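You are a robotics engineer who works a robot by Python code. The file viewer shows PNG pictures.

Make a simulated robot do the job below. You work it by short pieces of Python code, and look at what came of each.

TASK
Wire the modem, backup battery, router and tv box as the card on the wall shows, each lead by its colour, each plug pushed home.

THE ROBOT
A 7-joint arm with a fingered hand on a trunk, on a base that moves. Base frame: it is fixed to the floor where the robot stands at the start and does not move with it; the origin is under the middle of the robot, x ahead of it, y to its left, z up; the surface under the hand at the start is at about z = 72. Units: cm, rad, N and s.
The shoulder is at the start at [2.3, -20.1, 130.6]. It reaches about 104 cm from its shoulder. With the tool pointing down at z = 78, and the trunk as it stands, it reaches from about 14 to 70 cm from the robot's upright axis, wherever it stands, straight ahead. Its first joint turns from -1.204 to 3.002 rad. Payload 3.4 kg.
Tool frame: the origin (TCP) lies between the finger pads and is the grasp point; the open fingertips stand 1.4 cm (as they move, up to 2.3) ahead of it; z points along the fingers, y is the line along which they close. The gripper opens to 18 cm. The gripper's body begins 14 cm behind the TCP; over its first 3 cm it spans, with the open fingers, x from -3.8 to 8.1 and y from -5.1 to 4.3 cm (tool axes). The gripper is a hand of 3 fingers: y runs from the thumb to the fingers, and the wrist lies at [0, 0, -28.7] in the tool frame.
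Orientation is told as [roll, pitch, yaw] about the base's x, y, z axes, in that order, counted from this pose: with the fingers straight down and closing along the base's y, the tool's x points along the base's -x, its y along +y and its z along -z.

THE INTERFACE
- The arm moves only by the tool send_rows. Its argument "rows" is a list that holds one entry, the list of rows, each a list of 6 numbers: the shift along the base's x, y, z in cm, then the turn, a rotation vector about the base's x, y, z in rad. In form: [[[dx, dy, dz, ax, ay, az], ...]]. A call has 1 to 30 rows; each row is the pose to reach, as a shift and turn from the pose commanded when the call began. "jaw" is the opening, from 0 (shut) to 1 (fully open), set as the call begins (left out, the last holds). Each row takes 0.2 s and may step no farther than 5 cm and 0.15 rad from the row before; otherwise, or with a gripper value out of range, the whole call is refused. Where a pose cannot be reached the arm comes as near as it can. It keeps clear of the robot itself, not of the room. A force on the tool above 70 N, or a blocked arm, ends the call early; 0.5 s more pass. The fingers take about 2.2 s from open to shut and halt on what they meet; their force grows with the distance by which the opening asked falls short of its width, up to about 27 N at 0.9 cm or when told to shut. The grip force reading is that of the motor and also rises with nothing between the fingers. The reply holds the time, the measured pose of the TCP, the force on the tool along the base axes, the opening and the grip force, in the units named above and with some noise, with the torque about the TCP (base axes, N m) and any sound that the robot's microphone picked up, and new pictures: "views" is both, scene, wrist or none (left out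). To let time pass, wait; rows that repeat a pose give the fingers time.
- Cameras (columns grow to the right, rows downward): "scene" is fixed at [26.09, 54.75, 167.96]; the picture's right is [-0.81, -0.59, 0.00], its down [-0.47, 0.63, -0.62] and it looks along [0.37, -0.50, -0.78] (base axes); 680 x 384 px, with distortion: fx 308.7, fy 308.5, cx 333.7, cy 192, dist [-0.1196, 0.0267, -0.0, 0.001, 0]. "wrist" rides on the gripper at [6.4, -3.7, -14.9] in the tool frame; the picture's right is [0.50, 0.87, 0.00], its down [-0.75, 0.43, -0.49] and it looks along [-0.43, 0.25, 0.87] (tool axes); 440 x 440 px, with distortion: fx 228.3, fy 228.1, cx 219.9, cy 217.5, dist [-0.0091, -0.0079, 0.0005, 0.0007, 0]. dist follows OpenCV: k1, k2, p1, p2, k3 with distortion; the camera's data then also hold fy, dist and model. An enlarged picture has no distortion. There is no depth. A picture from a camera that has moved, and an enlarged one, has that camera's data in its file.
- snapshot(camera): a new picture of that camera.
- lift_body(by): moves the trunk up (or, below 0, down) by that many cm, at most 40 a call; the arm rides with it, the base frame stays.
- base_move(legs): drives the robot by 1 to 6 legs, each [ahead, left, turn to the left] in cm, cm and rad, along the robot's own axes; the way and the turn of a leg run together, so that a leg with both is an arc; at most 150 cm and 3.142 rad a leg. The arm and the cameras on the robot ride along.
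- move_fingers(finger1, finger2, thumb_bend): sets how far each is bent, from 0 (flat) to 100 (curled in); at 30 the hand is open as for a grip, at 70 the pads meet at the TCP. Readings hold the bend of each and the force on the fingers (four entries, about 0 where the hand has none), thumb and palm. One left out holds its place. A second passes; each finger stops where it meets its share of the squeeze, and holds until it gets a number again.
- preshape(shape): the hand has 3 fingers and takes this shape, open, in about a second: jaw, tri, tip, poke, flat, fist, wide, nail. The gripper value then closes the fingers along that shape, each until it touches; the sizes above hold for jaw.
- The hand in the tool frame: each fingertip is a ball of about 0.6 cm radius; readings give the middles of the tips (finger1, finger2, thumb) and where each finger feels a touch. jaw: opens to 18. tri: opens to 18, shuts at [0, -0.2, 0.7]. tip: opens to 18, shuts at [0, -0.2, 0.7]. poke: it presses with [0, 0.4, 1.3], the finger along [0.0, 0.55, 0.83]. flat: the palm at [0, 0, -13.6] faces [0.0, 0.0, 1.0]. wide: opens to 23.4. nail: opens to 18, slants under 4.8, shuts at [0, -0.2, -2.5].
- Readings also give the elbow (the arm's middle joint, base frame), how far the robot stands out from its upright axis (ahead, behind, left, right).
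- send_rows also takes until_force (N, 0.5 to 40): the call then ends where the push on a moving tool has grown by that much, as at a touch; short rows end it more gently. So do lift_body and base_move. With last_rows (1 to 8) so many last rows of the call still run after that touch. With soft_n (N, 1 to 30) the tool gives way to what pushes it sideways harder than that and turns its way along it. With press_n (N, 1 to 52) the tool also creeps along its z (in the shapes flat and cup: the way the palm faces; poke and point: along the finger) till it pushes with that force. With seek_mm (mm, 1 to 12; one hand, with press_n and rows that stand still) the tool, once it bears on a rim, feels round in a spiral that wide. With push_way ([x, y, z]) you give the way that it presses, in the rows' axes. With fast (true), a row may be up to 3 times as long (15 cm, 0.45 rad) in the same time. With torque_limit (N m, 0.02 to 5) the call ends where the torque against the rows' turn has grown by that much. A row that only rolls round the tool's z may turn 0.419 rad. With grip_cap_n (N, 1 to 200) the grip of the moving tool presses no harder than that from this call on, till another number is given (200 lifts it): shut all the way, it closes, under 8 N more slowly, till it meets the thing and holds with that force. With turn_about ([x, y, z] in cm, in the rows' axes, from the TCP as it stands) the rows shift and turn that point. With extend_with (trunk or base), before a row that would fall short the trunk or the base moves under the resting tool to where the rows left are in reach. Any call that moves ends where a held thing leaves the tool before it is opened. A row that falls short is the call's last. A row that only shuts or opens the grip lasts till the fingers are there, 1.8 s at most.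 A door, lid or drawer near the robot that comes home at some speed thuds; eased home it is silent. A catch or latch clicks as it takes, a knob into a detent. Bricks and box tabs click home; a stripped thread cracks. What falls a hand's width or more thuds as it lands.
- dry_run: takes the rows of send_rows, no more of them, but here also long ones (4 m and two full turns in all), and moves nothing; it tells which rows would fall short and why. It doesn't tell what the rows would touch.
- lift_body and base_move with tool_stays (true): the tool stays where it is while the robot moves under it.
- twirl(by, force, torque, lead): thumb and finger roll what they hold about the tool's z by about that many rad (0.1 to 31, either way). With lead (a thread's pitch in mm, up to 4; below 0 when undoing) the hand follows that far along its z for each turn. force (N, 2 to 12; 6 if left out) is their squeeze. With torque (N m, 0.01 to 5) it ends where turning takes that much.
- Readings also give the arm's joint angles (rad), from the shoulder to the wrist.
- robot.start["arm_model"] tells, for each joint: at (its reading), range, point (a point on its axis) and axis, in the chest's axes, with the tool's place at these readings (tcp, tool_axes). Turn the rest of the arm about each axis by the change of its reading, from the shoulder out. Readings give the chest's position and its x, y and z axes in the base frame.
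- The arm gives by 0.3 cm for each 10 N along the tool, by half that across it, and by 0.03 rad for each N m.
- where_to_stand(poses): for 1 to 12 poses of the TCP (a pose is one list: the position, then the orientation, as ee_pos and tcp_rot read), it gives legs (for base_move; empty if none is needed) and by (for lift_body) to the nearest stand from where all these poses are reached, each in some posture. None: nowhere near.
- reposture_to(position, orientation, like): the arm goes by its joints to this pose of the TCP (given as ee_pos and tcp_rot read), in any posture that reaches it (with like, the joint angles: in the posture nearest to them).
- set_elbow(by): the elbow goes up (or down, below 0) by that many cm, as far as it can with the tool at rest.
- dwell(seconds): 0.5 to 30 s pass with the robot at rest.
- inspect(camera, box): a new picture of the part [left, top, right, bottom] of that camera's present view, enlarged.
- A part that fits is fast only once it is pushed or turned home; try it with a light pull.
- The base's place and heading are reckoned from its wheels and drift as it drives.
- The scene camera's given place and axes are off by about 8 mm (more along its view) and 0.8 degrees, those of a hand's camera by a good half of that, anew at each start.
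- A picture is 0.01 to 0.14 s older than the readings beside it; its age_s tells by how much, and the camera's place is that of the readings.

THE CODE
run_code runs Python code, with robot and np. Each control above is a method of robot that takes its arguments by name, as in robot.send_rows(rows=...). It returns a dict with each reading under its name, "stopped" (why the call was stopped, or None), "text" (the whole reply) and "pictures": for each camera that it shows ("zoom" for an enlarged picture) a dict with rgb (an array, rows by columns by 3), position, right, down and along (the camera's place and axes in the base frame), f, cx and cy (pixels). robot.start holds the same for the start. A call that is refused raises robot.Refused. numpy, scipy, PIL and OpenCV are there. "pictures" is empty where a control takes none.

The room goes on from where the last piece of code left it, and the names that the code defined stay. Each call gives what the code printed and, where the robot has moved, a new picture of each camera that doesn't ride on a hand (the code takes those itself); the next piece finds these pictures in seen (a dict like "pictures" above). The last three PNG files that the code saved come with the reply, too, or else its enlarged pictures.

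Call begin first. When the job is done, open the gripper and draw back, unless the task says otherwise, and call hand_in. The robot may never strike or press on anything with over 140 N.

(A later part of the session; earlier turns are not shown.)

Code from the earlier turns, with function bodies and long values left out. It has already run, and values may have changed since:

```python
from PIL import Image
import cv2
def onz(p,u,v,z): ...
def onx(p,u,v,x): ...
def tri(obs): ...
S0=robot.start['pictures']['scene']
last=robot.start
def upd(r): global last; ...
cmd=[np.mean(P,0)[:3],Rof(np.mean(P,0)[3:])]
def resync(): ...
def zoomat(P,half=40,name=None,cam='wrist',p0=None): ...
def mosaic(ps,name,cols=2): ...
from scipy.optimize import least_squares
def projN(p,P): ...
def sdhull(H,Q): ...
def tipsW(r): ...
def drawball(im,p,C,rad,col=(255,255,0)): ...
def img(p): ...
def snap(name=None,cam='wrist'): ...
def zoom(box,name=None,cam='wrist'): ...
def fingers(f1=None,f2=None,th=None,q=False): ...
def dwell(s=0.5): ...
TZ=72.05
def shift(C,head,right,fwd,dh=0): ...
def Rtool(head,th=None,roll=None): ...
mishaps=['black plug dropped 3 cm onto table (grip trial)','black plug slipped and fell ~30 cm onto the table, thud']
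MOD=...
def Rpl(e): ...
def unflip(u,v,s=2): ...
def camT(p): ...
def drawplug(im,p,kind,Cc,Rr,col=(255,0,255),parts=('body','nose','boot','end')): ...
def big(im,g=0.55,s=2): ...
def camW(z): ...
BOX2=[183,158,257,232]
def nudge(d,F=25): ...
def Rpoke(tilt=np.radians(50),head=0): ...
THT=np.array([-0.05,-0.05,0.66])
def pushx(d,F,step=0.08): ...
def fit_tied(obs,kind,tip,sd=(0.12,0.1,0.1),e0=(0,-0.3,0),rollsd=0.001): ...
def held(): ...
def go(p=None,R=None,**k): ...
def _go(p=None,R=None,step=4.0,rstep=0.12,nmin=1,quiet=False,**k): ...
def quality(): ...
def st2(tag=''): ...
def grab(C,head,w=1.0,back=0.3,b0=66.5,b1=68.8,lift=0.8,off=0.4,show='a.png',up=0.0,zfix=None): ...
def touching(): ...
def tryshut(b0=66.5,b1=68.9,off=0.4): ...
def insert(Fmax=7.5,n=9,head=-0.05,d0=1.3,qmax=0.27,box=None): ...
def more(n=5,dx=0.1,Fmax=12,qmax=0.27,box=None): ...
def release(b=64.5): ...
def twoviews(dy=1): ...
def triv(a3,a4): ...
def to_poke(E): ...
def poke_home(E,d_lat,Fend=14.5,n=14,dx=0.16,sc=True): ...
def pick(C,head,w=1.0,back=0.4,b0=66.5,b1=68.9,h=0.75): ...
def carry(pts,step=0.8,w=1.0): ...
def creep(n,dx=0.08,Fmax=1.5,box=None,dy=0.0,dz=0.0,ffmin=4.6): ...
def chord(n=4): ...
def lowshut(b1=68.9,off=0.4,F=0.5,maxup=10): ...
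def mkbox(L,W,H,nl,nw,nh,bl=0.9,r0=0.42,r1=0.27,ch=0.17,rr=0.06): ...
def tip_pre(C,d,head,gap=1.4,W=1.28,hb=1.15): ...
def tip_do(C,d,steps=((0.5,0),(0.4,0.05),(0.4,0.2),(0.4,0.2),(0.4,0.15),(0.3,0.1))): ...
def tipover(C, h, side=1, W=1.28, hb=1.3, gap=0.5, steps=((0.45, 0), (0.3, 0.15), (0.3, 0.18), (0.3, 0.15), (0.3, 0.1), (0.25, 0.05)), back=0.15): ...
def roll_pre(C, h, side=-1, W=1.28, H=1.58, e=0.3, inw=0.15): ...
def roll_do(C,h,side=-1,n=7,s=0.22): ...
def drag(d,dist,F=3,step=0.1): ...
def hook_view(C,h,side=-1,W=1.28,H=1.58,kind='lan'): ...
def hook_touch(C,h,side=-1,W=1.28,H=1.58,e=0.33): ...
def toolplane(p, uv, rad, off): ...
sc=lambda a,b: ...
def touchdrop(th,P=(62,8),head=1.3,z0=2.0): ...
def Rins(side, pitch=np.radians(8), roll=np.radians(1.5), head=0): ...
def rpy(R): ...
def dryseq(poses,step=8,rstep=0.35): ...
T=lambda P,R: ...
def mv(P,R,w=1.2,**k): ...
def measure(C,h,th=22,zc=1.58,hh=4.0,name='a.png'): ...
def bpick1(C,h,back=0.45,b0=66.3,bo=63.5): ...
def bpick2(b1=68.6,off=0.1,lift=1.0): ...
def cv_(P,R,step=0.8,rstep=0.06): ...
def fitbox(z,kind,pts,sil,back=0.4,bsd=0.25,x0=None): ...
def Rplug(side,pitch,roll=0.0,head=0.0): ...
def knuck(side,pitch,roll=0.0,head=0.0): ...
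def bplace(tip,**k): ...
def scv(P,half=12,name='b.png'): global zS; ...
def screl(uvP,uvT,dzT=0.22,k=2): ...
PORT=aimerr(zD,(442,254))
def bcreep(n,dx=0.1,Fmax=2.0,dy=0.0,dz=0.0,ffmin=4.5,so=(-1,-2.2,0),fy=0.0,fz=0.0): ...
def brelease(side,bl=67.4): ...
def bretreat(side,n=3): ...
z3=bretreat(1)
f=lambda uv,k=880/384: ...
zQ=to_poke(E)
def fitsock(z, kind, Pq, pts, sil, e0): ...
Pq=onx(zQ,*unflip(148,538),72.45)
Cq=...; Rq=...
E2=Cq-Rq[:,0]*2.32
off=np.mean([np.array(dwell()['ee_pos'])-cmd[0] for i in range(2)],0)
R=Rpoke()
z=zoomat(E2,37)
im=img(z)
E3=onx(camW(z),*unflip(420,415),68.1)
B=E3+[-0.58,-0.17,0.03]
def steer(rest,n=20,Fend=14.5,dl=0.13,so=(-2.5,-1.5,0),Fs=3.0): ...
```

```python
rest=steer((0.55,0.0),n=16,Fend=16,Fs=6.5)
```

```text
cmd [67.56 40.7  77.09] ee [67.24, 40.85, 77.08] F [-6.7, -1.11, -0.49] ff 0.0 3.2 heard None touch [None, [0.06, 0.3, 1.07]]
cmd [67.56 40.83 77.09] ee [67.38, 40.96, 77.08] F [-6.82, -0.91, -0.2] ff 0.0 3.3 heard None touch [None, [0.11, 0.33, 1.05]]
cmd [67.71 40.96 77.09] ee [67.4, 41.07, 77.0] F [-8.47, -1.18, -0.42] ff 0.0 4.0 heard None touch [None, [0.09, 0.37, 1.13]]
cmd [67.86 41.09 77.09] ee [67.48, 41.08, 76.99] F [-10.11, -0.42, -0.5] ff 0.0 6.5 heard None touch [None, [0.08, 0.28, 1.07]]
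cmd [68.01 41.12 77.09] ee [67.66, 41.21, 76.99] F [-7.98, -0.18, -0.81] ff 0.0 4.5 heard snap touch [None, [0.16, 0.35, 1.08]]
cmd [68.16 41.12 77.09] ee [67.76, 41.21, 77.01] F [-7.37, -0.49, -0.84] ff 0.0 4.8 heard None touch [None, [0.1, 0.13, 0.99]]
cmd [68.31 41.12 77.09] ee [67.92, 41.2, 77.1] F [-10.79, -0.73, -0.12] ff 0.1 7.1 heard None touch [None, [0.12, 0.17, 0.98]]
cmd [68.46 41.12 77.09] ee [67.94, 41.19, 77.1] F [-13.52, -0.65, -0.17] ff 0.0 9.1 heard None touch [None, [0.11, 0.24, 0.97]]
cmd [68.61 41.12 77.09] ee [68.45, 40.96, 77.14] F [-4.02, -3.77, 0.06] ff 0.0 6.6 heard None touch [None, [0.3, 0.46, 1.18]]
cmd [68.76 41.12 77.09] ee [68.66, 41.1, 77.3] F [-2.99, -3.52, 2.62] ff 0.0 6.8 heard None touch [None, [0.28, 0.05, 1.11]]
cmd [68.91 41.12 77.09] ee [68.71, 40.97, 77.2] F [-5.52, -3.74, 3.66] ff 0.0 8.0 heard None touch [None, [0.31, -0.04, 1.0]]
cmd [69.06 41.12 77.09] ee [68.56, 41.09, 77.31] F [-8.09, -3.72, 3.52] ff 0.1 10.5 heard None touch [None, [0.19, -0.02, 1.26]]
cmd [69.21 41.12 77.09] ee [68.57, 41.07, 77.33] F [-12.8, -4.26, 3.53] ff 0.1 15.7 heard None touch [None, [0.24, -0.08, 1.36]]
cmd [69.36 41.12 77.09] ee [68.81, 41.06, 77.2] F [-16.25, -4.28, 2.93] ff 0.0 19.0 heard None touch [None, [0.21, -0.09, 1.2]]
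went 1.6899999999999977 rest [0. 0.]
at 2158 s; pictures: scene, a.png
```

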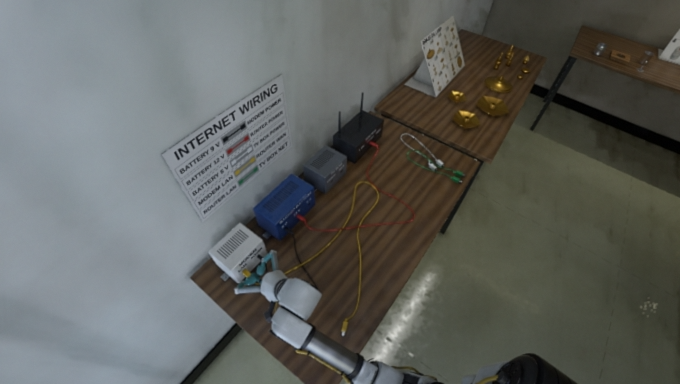

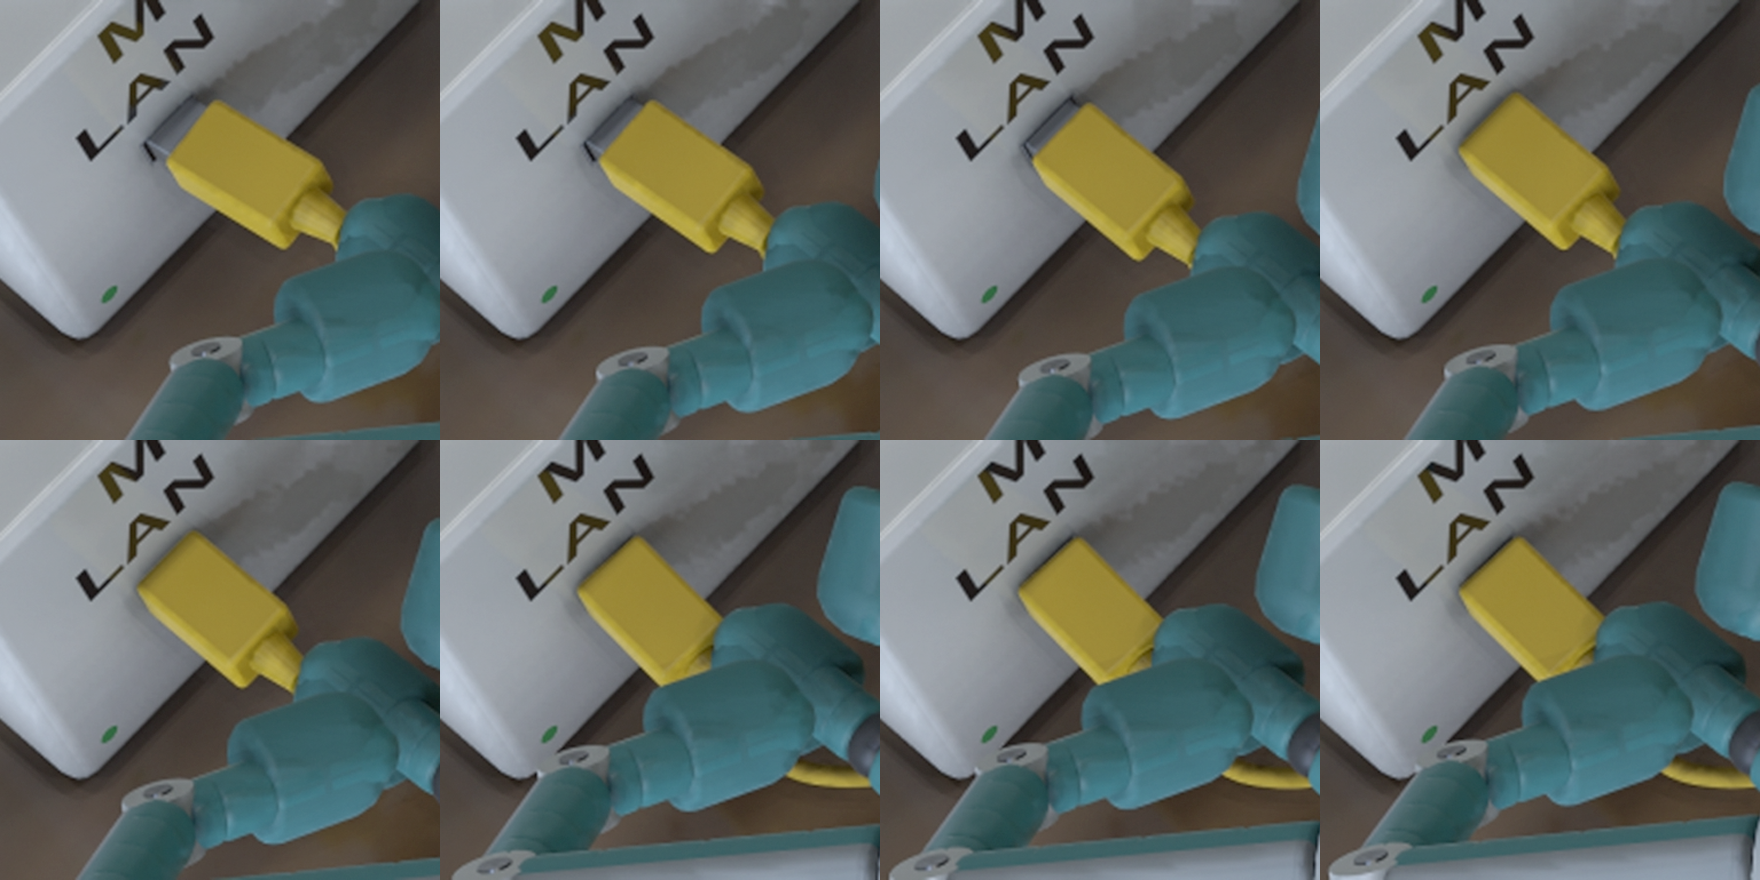

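```python
nudge([-0.45,0,0.05]); nudge([-0.3,-0.2,0.2]); go(cmd[0]+[-2.2,-0.2,0.4],step=0.4,quiet=True); dwell(); resync()
z=zoomat(Pq+[-1.5,0,0],33); mosaic([big(z['rgb'],0.8),cv2.resize(scv(PORT+[-1.5,-2,0],8,None),(880,880))],'a.png')
```

```text
cmd [68.91 41.12 77.14] ee [68.59, 40.89, 77.11] F [-7.17, -3.65, 0.41] ff 0.1 11.0 heard None touch [None, [0.3, 0.09, 1.16]]
cmd [68.61 40.92 77.34] ee [68.58, 40.98, 77.32] F [-0.64, -0.6, -0.02] ff 0.0 0.8 heard None touch [None, [0.3, 0.09, 0.99]]
at 2163 s; pictures: scene, a.png
```

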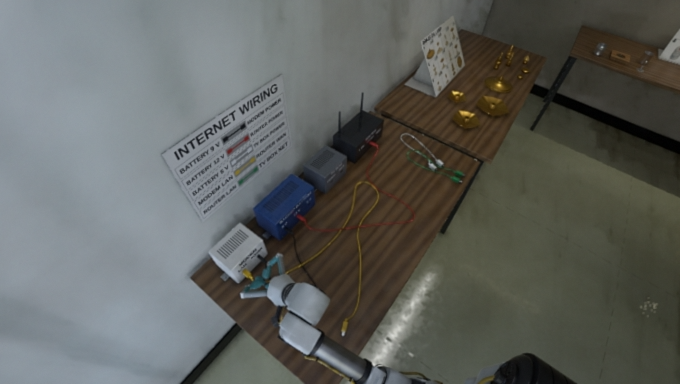

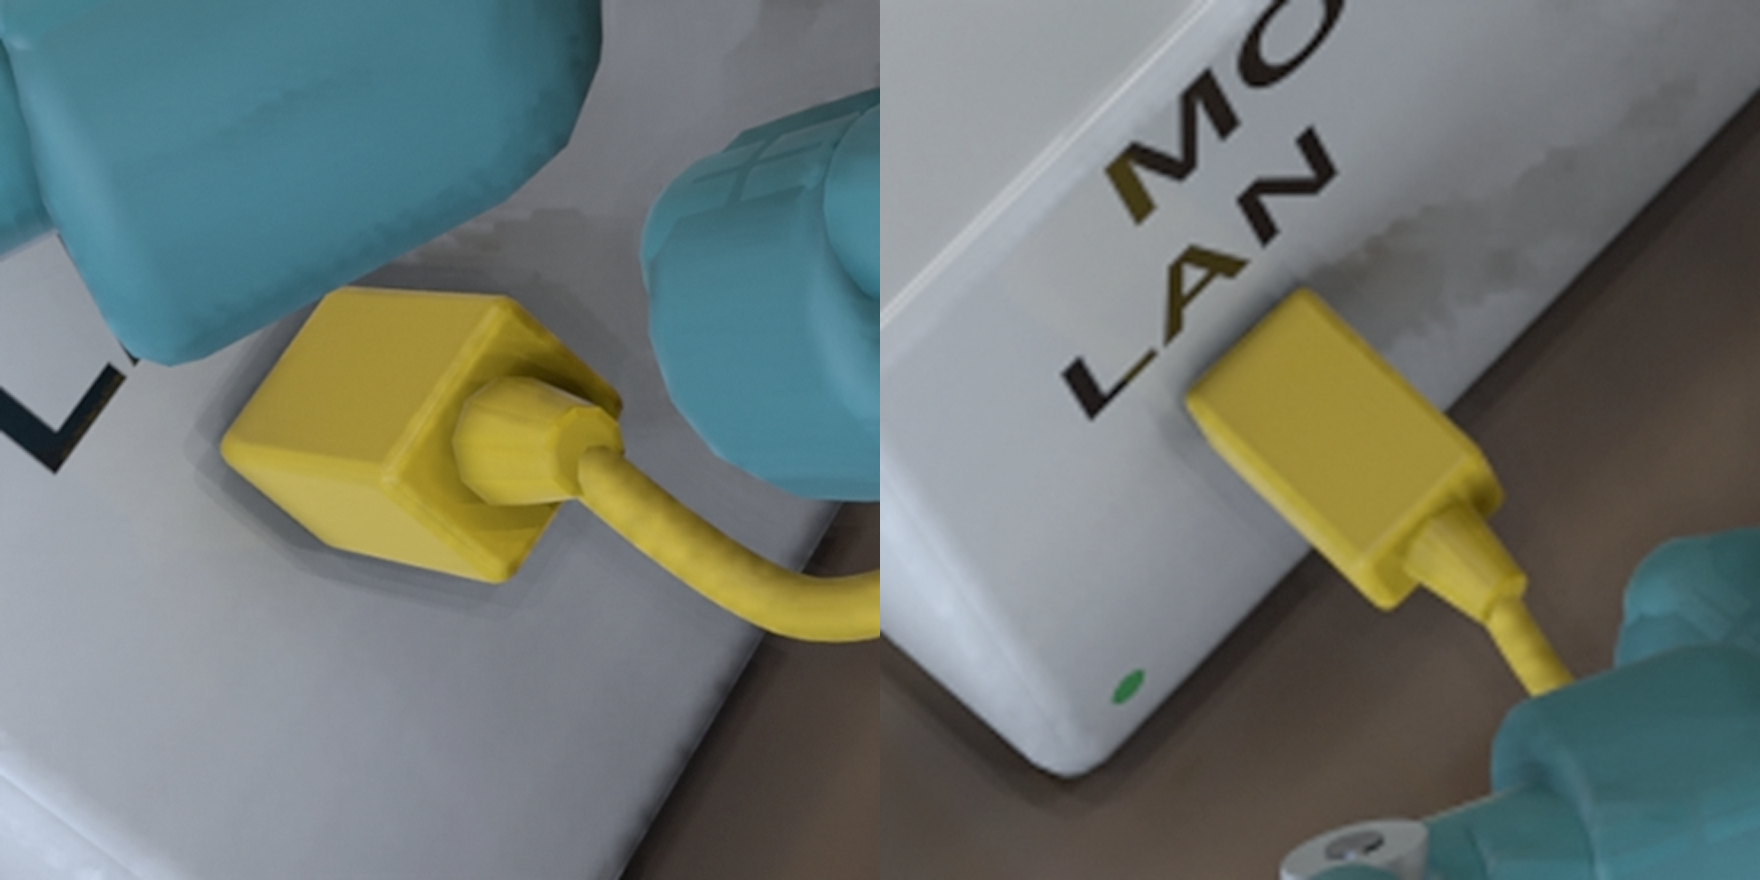

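```python
E4=onx(camW(z),*unflip(590,447),68.85); print(E4,(E4+[-0.6,0,0])-R@THT)
def repush(E,Fend=10.5):
    R=Rpoke(); go(E+[-1.3,0,0]-R@THT,R,step=0.3,quiet=True,until_force=3); dwell(); pushx(1.5,2.5); x0=last['ee_pos'][0]
    for i in range(7):
        h=nudge([0.14,0,0],F=15)
        if last['mean force'][0]<-Fend or not last.get('touch'): break
    print('went',last['ee_pos'][0]-x0); go(cmd[0]+[-2.5,0,0],step=0.4,quiet=True); dwell(); resync()
repush(E4); scv(PORT+[-1.5,-2,0],8);
```

```text
[68.85 41.49 76.45] [67.78 41.54 76.91]
push: stopped in row 11: the force on the tool changed b heard None None ee [67.65, 41.42, 76.89] F [-2.5, -0.6, -0.2] [-2.02, -0.66, -0.8] ff [0.0, 0.0, 0.0, 0.1, 0.6, 0.0] touch [None, None, [-0.06, 0.28, 1.16]] tips [0.06, 0.0, 0.85]
cmd [67.79 41.42 76.89] ee [67.66, 41.55, 76.94] F [-3.61, -0.42, -0.63] ff 0.1 1.1 heard None touch [None, [0.04, 0.29, 1.18]]
cmd [67.93 41.42 76.89] ee [67.7, 41.5, 76.89] F [-5.56, -0.06, 0.06] ff 0.0 1.8 heard None touch [None, [0.0, 0.3, 1.09]]
cmd [68.07 41.42 76.89] ee [67.88, 41.55, 76.93] F [-7.74, 0.15, -0.37] ff 0.0 2.9 heard None touch [None, [0.03, 0.28, 1.1]]
cmd [68.21 41.42 76.89] ee [67.9, 41.55, 76.9] F [-10.12, -0.27, -0.8] ff 0.0 4.2 heard None touch [None, [0.01, 0.16, 1.13]]
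cmd [68.35 41.42 76.89] ee [67.89, 41.51, 76.87] F [-13.23, -0.79, -0.06] ff 0.0 6.2 heard None touch [None, [0.03, 0.16, 1.01]]
went 0.23999999999999488
at 2178 s; pictures: scene, b.png
```

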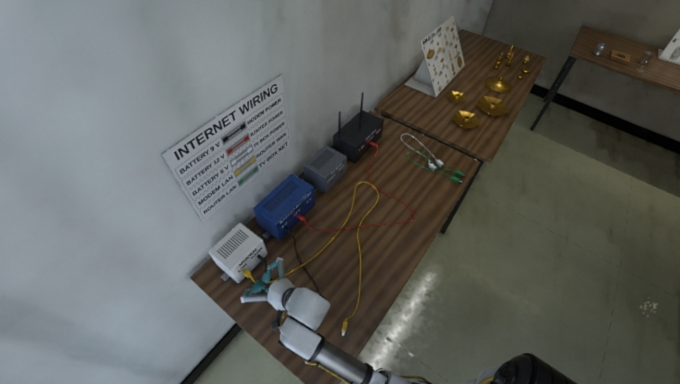

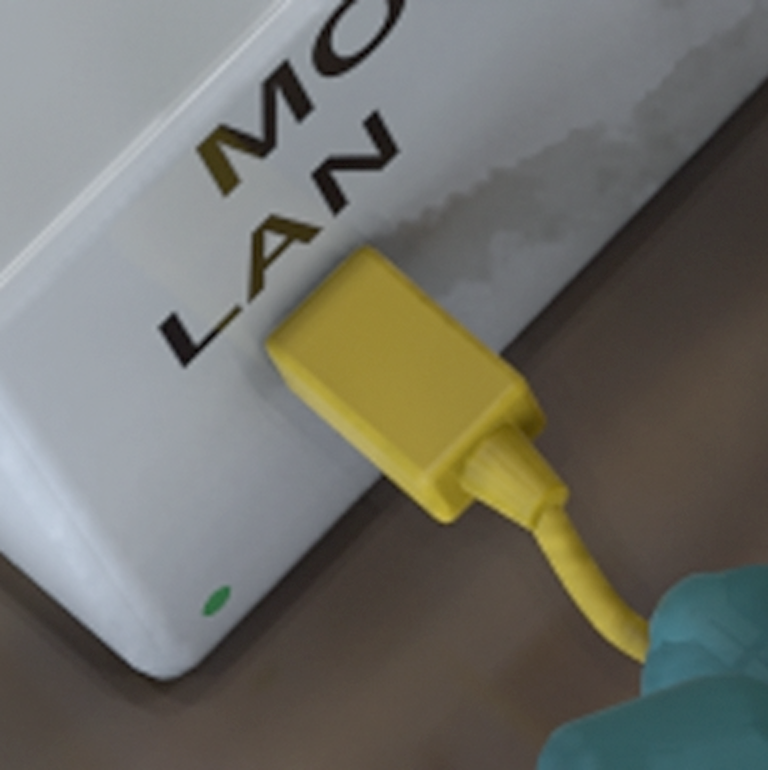

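```python
mishaps.append('thumb slid off yellow modem plug after snap, ~5 N side load; re-pushed')
go(cmd[0]+[-3,0,9],step=1.5,quiet=True)
def tuck(b=60):
    if last['shape']!='poke': upd(robot.preshape(shape='poke')); dwell(1.5)
    fingers(None,None,50,q=True); fingers(55,None,55,q=True); dwell(1); fingers(b,None,b+0.1,q=True); dwell(); resync(); print(last['fingertips'])
tuck()
r=mv([52,50,92],Rtool(0.8,np.radians(22))); print(last['elbow'])
r=upd(robot.base_move(legs=[[0,-18,0]])); print(r['stopped'],r['robot x, y, heading']); dwell(); resync()
C=np.array([37.7,35.2,TZ+0.6]); h=np.radians(113)
r=mv(C+[0,0,12],Rtool(h,np.radians(22))); z=measure(C,h); print(last['elbow'],last['joint angles'])
```

```text
[[2.48, 1.51, 0.86], [-1.39, 0.73, -4.56], [-0.01, -2.9, 0.73]]
[27.5, 15.89, 101.4]
None [-0.37, 41.3, -0.001]
[21.61, -3.62, 97.34] [0.651, 0.777, -0.965, 2.321, 1.215, -1.574, -1.744]
at 2199 s; pictures: scene, a.png
```

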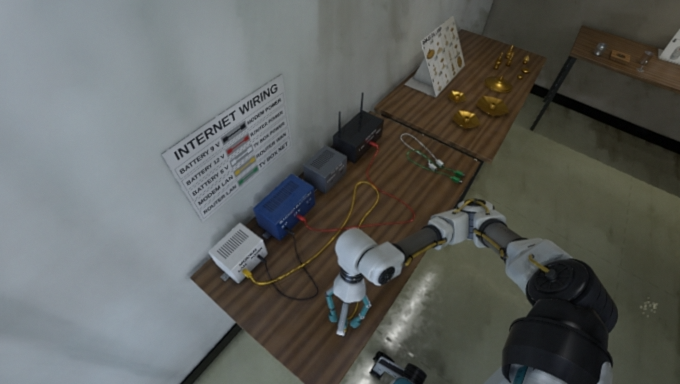

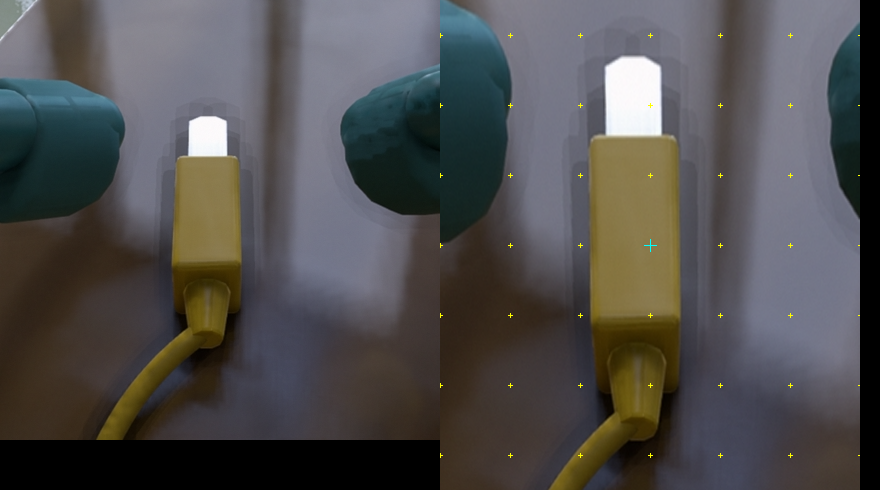

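```python
C,h=shift(C,h,-0.21,0.2,0.005); bpick1(C,h,back=0.55); print(last['elbow'],last['joint angles'])
```

```text
down z 74.55 F [0.24, -0.12, 0.06] ff 0.1 0.0 tipz [73.18 73.31] q None tips [1.93, 1.13, 0.82] [-0.03, -2.1, 0.69]
near z 74.56 F [0.08, -0.17, 0.0] ff 0.1 0.0 tipz [73.48 73.53] q None tips [1.31, 0.82, 0.83] [0.0, -1.53, 0.69]
[16.59, -6.4, 97.14] [0.466, 0.862, -0.756, 2.002, 1.723, -1.318, -2.295]
at 2206 s; pictures: scene, a.png
```

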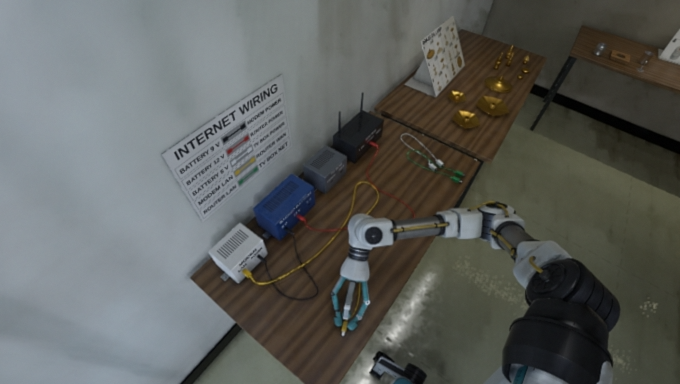

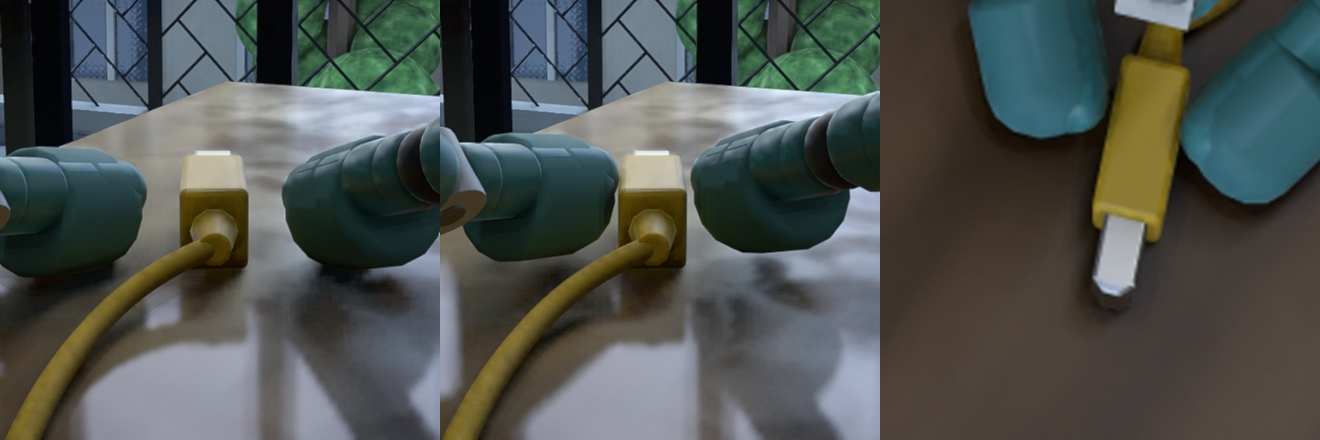

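```python
bpick2()
if held():
    ok=cv_([C[0],C[1]+3,77],Rtool(h)) and cv_([38,50,80],Rtool(np.radians(95)),step=1.0) and cv_([38,64,86],Rtool(np.radians(90)),step=1.0); dwell(); chord(2); print(last['mean force'])
    Image.fromarray(cv2.resize(zoom([200,130,460,384],cam='scene')['rgb'],None,fx=2,fy=2)).save('b.png')
```

```text
touch z 73.9 F [0.76, -0.49, 1.64] ff 0.0 2.8 tipz [72.81 72.87] q None tips [1.31, 0.82, 0.83] [0.0, -1.53, 0.69]
[None, None, [0.34, -1.7, 1.38]]
free 5 z 73.88 F [-0.29, 0.17, -0.02] ff 0.0 0.1 tipz [72.87 72.8 ] q None tips [1.26, 0.75, 0.73] [-0.02, -1.42, 0.86]
shut z 73.87 F [0.21, 0.21, -0.24] ff 6.9 7.0 tipz [72.99 72.83] q 0.04 tips [0.91, 0.55, 0.76] [0.02, -1.3, 0.83]
chord 1.24 skew 0.02 touch z 0.81 0.77 ff 7.0 6.9
chord 1.30 skew 0.02 touch z 0.86 0.79 ff 7.0 7.0
chord 1.27 skew 0.08 touch z 0.80 0.78 ff 7.2 7.1
[-0.05, 0.23, -0.11]
at 2247 s; pictures: scene, a.png, b.png
```

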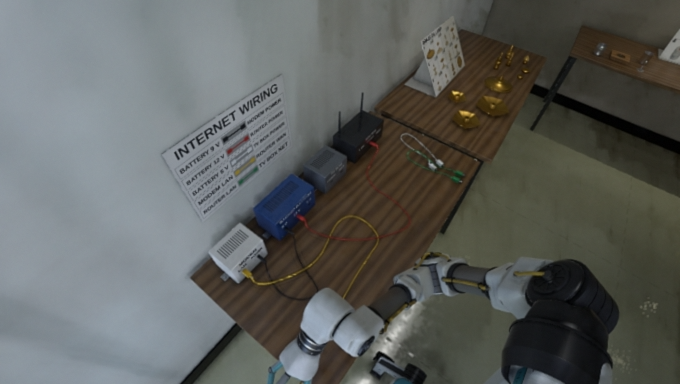

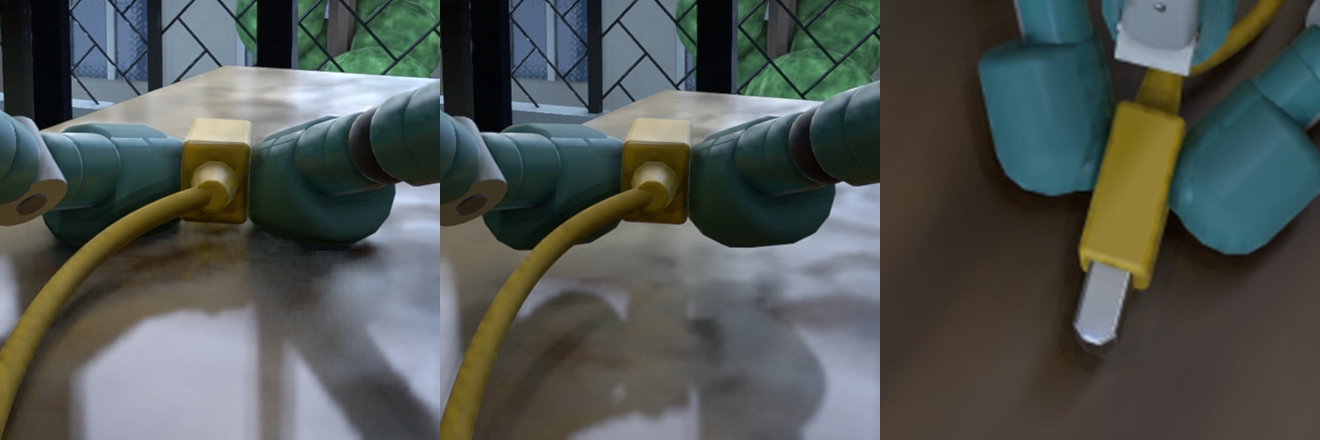

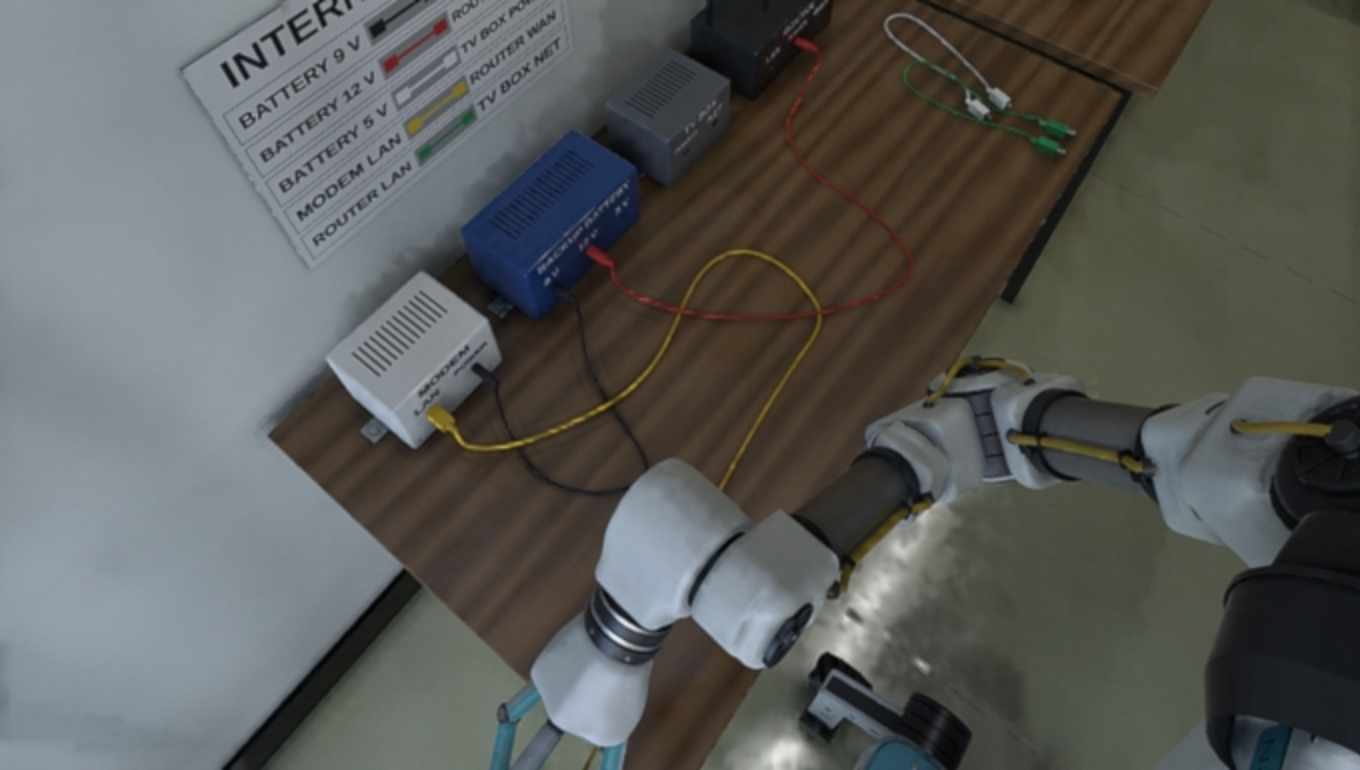

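```python
ok=cv_([38,78,92],Rtool(np.radians(90)),step=1.0) and cv_([38,88,100],Rtool(np.radians(90)),step=1.0); dwell(); chord(1); print(last['mean force'],last['elbow'])
def sco(name='b.png',box=(200,100,480,384)): Image.fromarray(cv2.resize(zoom(list(box),cam='scene')['rgb'],None,fx=2,fy=2)).save(name)
sco()
```

```text
chord 1.24 skew 0.09 touch z 0.78 0.83 ff 7.0 7.1
[0.08, -0.07, -0.26] [34.02, 34.17, 100.39]
at 2261 s; pictures: scene, b.png
```

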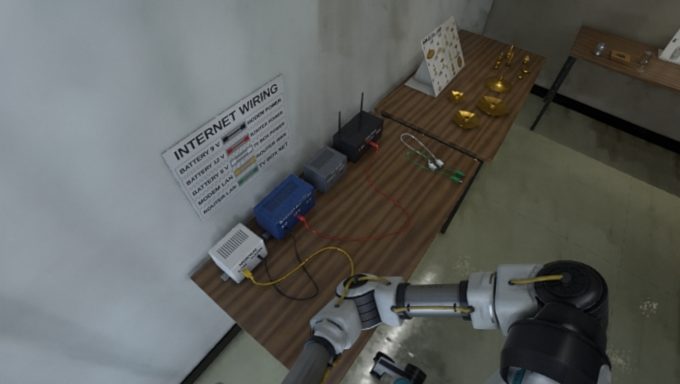

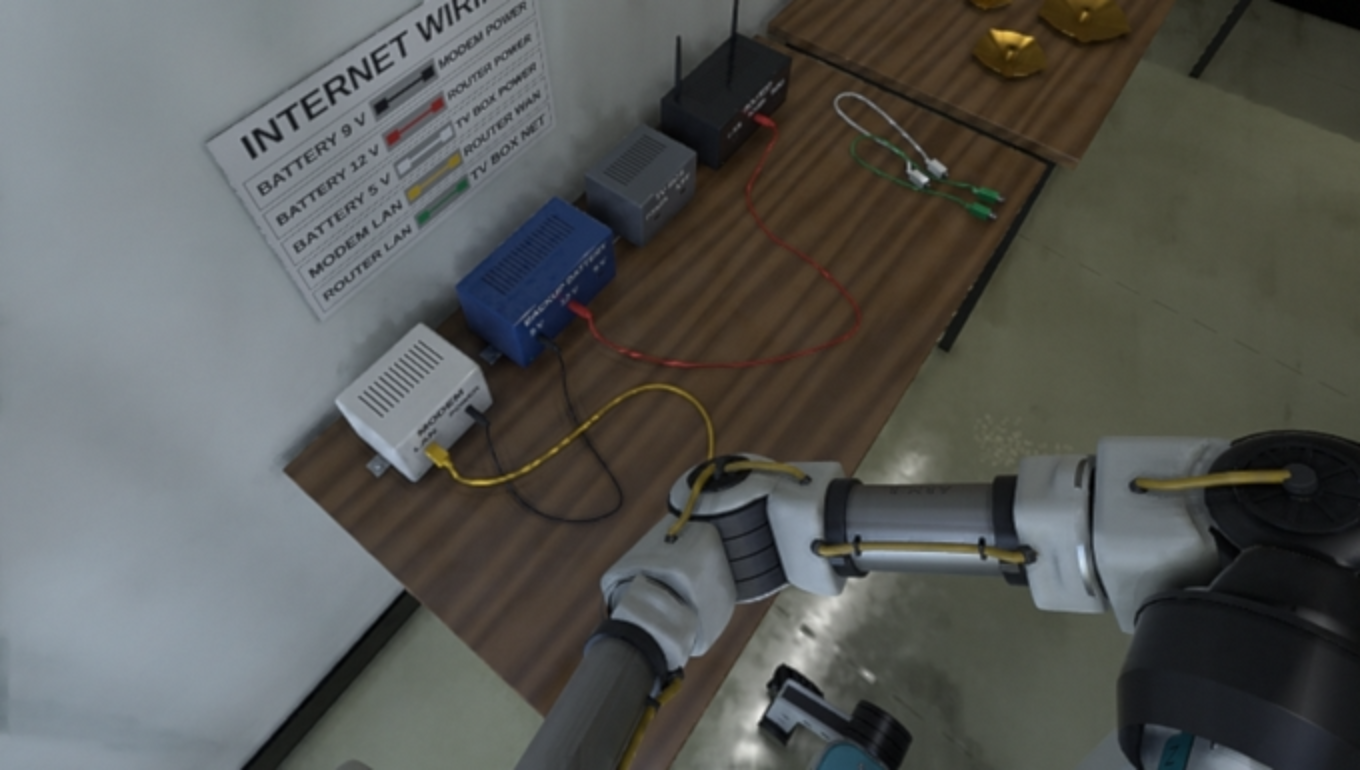

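```python
for n,uv,zz in (('brass near',(465,118),76),('brass 2',(457,96),76),('card foot',(418,88),73),('other table edge',(440,142),73),('our edge',(440,146),72.05),('other corner',(487,162),73),('our corner',(481,163),72.05)): print(n,onz(S0,*uv,zz))
ok=cv_([42,72,116],Rtool(np.radians(80)),step=1.2) and cv_([48,55,120],Rtool(np.radians(55),np.radians(45)),step=1.2) and cv_([52,40,116],Rtool(np.radians(30),np.radians(45)),step=1.2); dwell(); chord(1); print(last['elbow'],last['joint angles'])
```

```text
brass near [ 44.98 -78.25  76.  ]
brass 2 [ 55.11 -93.61  76.  ]
card foot [ 76.41 -91.91  73.  ]
other table edge [ 48.61 -58.    73.  ]
our edge [ 47.73 -56.6   72.05]
other corner [ 26.33 -58.96  73.  ]
our corner [ 28.37 -57.79  72.05]
chord 1.18 skew 0.02 touch z 0.76 0.76 ff 7.0 7.0
[35.58, -0.61, 116.93] [1.468, 0.667, -0.902, 2.494, 1.192, -1.726, 0.058]
at 2288 s; pictures: scene
```

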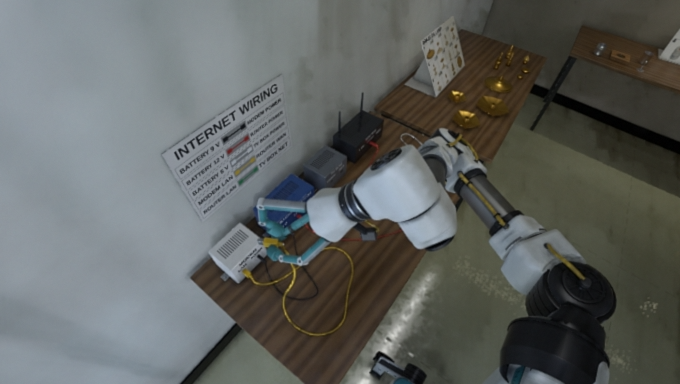

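```python
ok=cv_([56,26,106],Rtool(np.radians(15),np.radians(45)),step=1.2)
r=upd(robot.base_move(legs=[[0,-22,0]],until_force=8)); print(r['stopped'],r['robot x, y, heading']); dwell(); resync(); chord(1); print(last['mean force'],cmd[0]); sco('c.png')
ok=held() and cv_([56,3,92],Rtool(0),step=1.2)
if ok:
    r=upd(robot.base_move(legs=[[0,-20,0]],until_force=8)); print(r['stopped'],r['robot x, y, heading']); dwell(); resync(); chord(1); print(last['mean force'],cmd[0],last['elbow'])
sco()
```

```text
NOT MOVED: would fall short: row 1, 2 (row 1: joint 4, 6 at its end (1 is at the shoulder); short by 4.3 cm and 0.052 rad; another posture of the arm reaches the last pose; with extend_with the robot looks for a place from which the rows are in reach)
fingertips at the last pose, as now bent (base frame): [[55.9, 27.0, 106.0], [53.9, 25.4, 111.3], [56.3, 24.9, 105.9]]
HALT z 116.82 F [0.09, 0.03, -0.76] ff 7.0 7.0 tipz [115.93 115.75] q -0.01 tips [0.91, 0.55, 0.76] [0.02, -1.3, 0.83]
None [-0.36, 19.27, 0.004]
chord 1.31 skew 0.01 touch z 0.76 0.82 ff 6.9 7.0
[-0.21, 0.21, -0.18] [ 51.83  17.99 116.99]
NOT MOVED: would fall short: row 1, 2, 3 (row 1: joint 4, 6 at its end (1 is at the shoulder); short by 7.6 cm and 0.14 rad; another posture of the arm reaches the last pose; with extend_with the robot looks for a place from which the rows are in reach)
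fingertips at the last pose, as now bent (base frame): [[56.3, 3.9, 92.0], [53.5, 2.9, 97.1], [56.2, 1.8, 91.9]]
HALT z 117.0 F [-0.21, 0.21, -0.18] ff 6.9 7.0 tipz [116.1  115.94] q -0.0 tips [0.91, 0.55, 0.76] [0.02, -1.3, 0.83]
at 2294 s; pictures: scene, c.png, b.png
```

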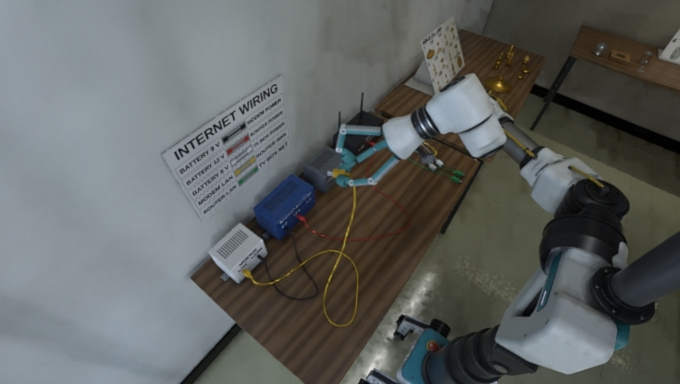

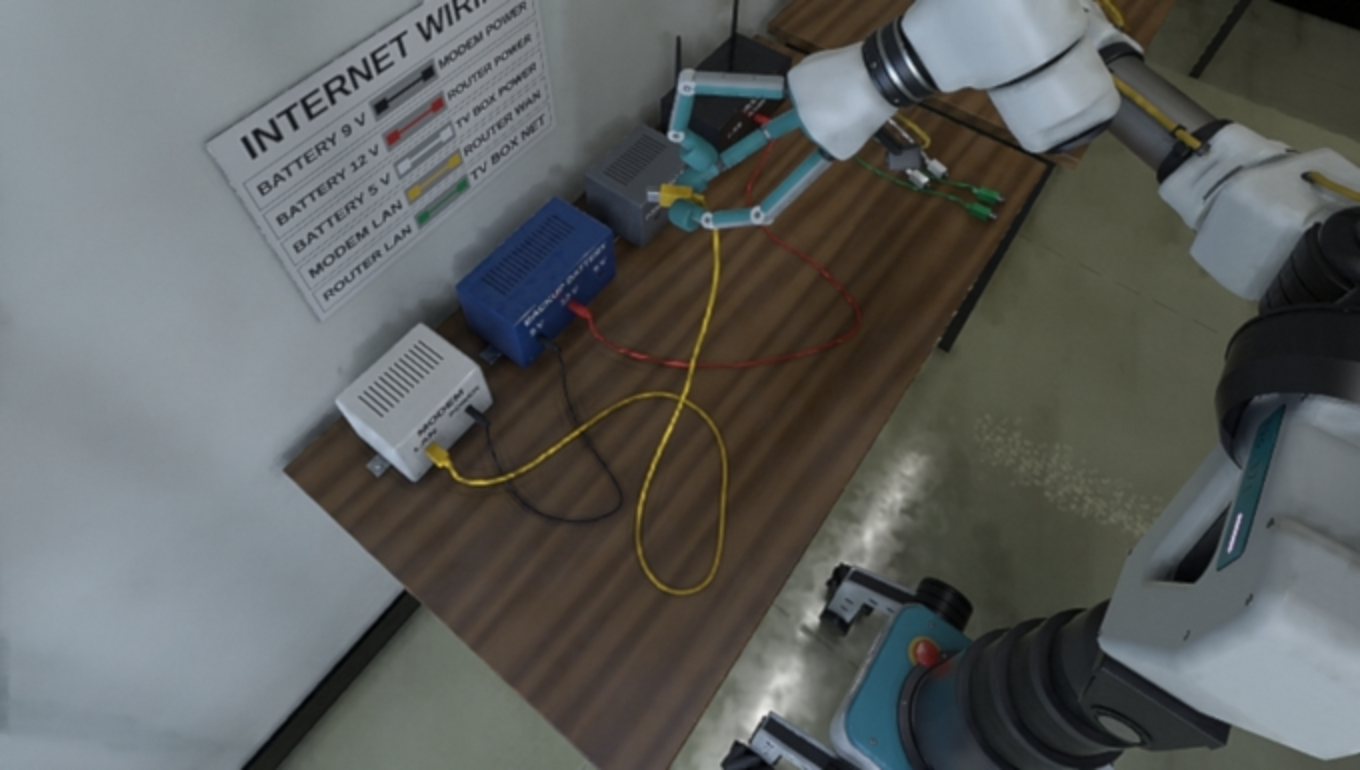

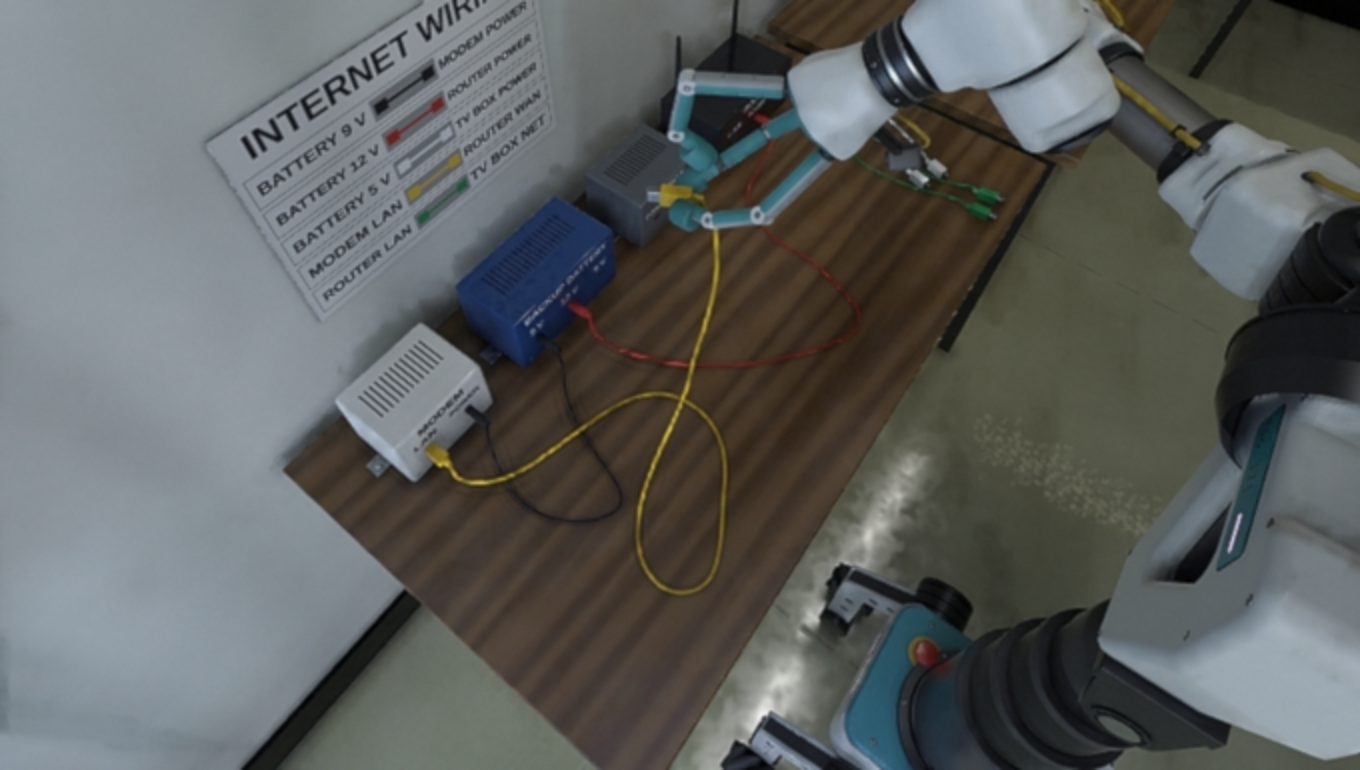

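```python
ok=cv_([61,16,102],Rtool(np.radians(30),np.radians(40)),step=1.2); print(last['joint angles'],last['elbow'])
ok=ok and cv_([60,0,92],Rtool(np.radians(20),np.radians(40)),step=1.2); print(last['joint angles'],last['elbow'])
if ok:
    r=upd(robot.base_move(legs=[[0,-17,0]],until_force=8)); print(r['stopped'],r['robot x, y, heading']); dwell(); resync(); chord(1); print(last['mean force'],cmd[0],last['elbow'])
    dryseq([T([58,-28,86],Rtool(0.2,np.radians(45))),T([61,-37,83],Rins(-1)),T([69.8,-38.6,76.7],Rins(-1))])
sco()
```

```text
[1.223, 0.714, -1.07, 2.279, 0.918, -1.494, -0.187] [32.71, -23.59, 109.38]
[0.908, 1.101, -1.028, 2.346, 0.747, -1.211, -0.195] [20.06, -33.74, 108.26]
None [-0.06, 2.17, 0.002]
chord 1.27 skew -0.00 touch z 0.85 0.79 ff 7.1 7.1
[0.03, 0.06, -0.19] [ 60.33 -17.27  92.86] [19.79, -51.22, 108.03]
9 rows: every row is in reach
at 2315 s; pictures: scene, b.png
```

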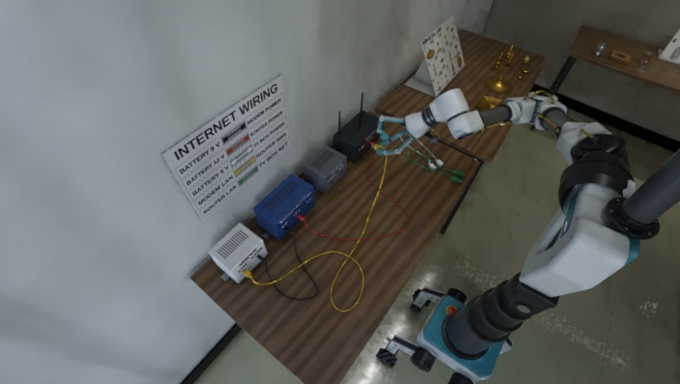

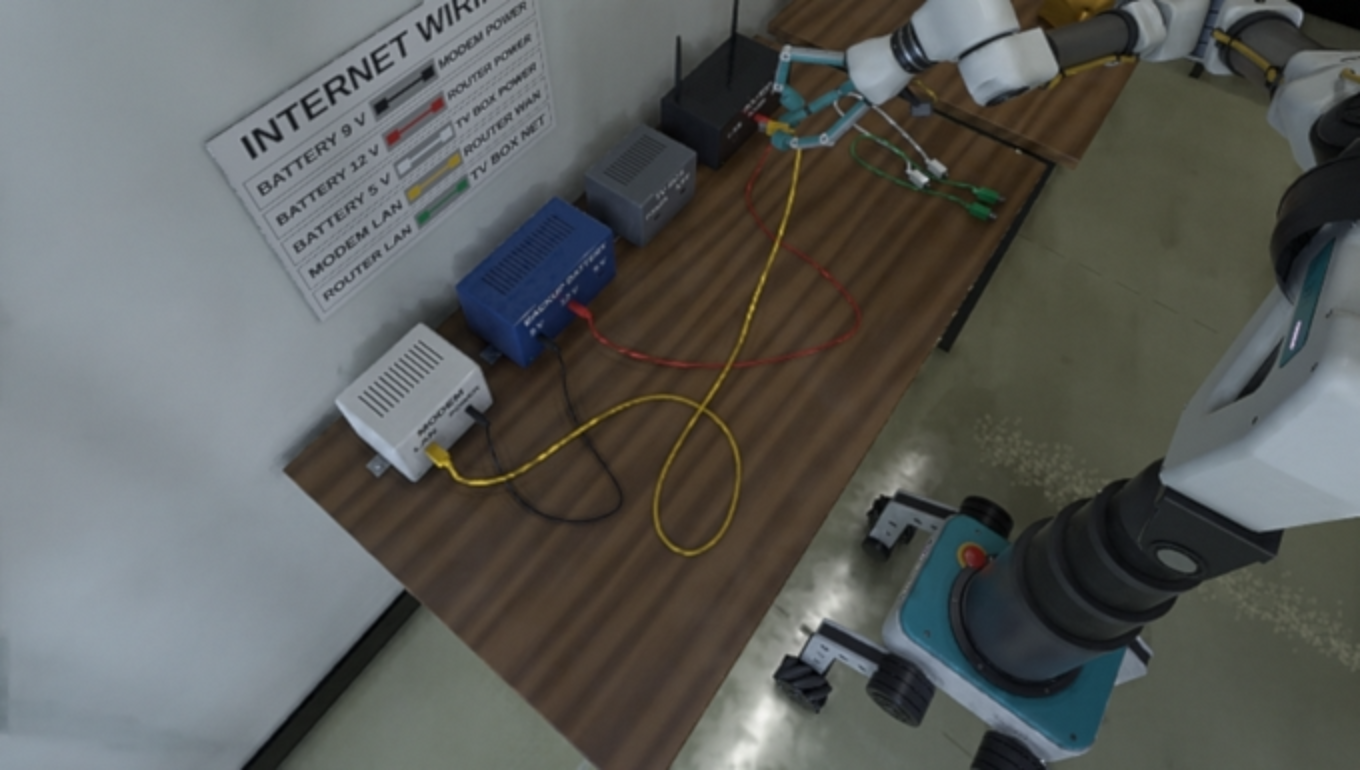

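```python
ok=cv_([59,-28,86],Rtool(0.2,np.radians(45))) and cv_([61,-36,84],Rins(-1)) ; print(last['elbow'],last['joint angles'],last['mean force'] if 'mean force' in last else last['force'])
ok=ok and cv_([64.5,-38.6,79],Rins(-1)); dwell(); resync(); chord(2); print(last['elbow'],last['joint angles'],last['mean force'])
p=snap(); zB=zoom(BOX2); Image.fromarray(big(zB['rgb'],0.65)).save('a.png'); mosaic([big(p['rgb'],0.8,1),cv2.resize(scv([58,-45,76],45,None),(440,440)),cv2.resize(scv([55,15,72],70,None),(440,440))],'b.png',3)
```

```text
[6.26, -52.89, 104.84] [0.012, 1.168, -0.195, 1.508, 2.857, -0.668, -1.234] [0.8, -0.3, -0.5]
chord 1.18 skew 0.11 touch z 0.77 0.79 ff 6.8 7.0
[9.5, -48.2, 97.17] [0.168, 0.92, -0.103, 1.265, 2.482, -0.862, -1.087] [-0.12, 0.18, -0.04]
at 2331 s; pictures: scene, a.png, b.png
```

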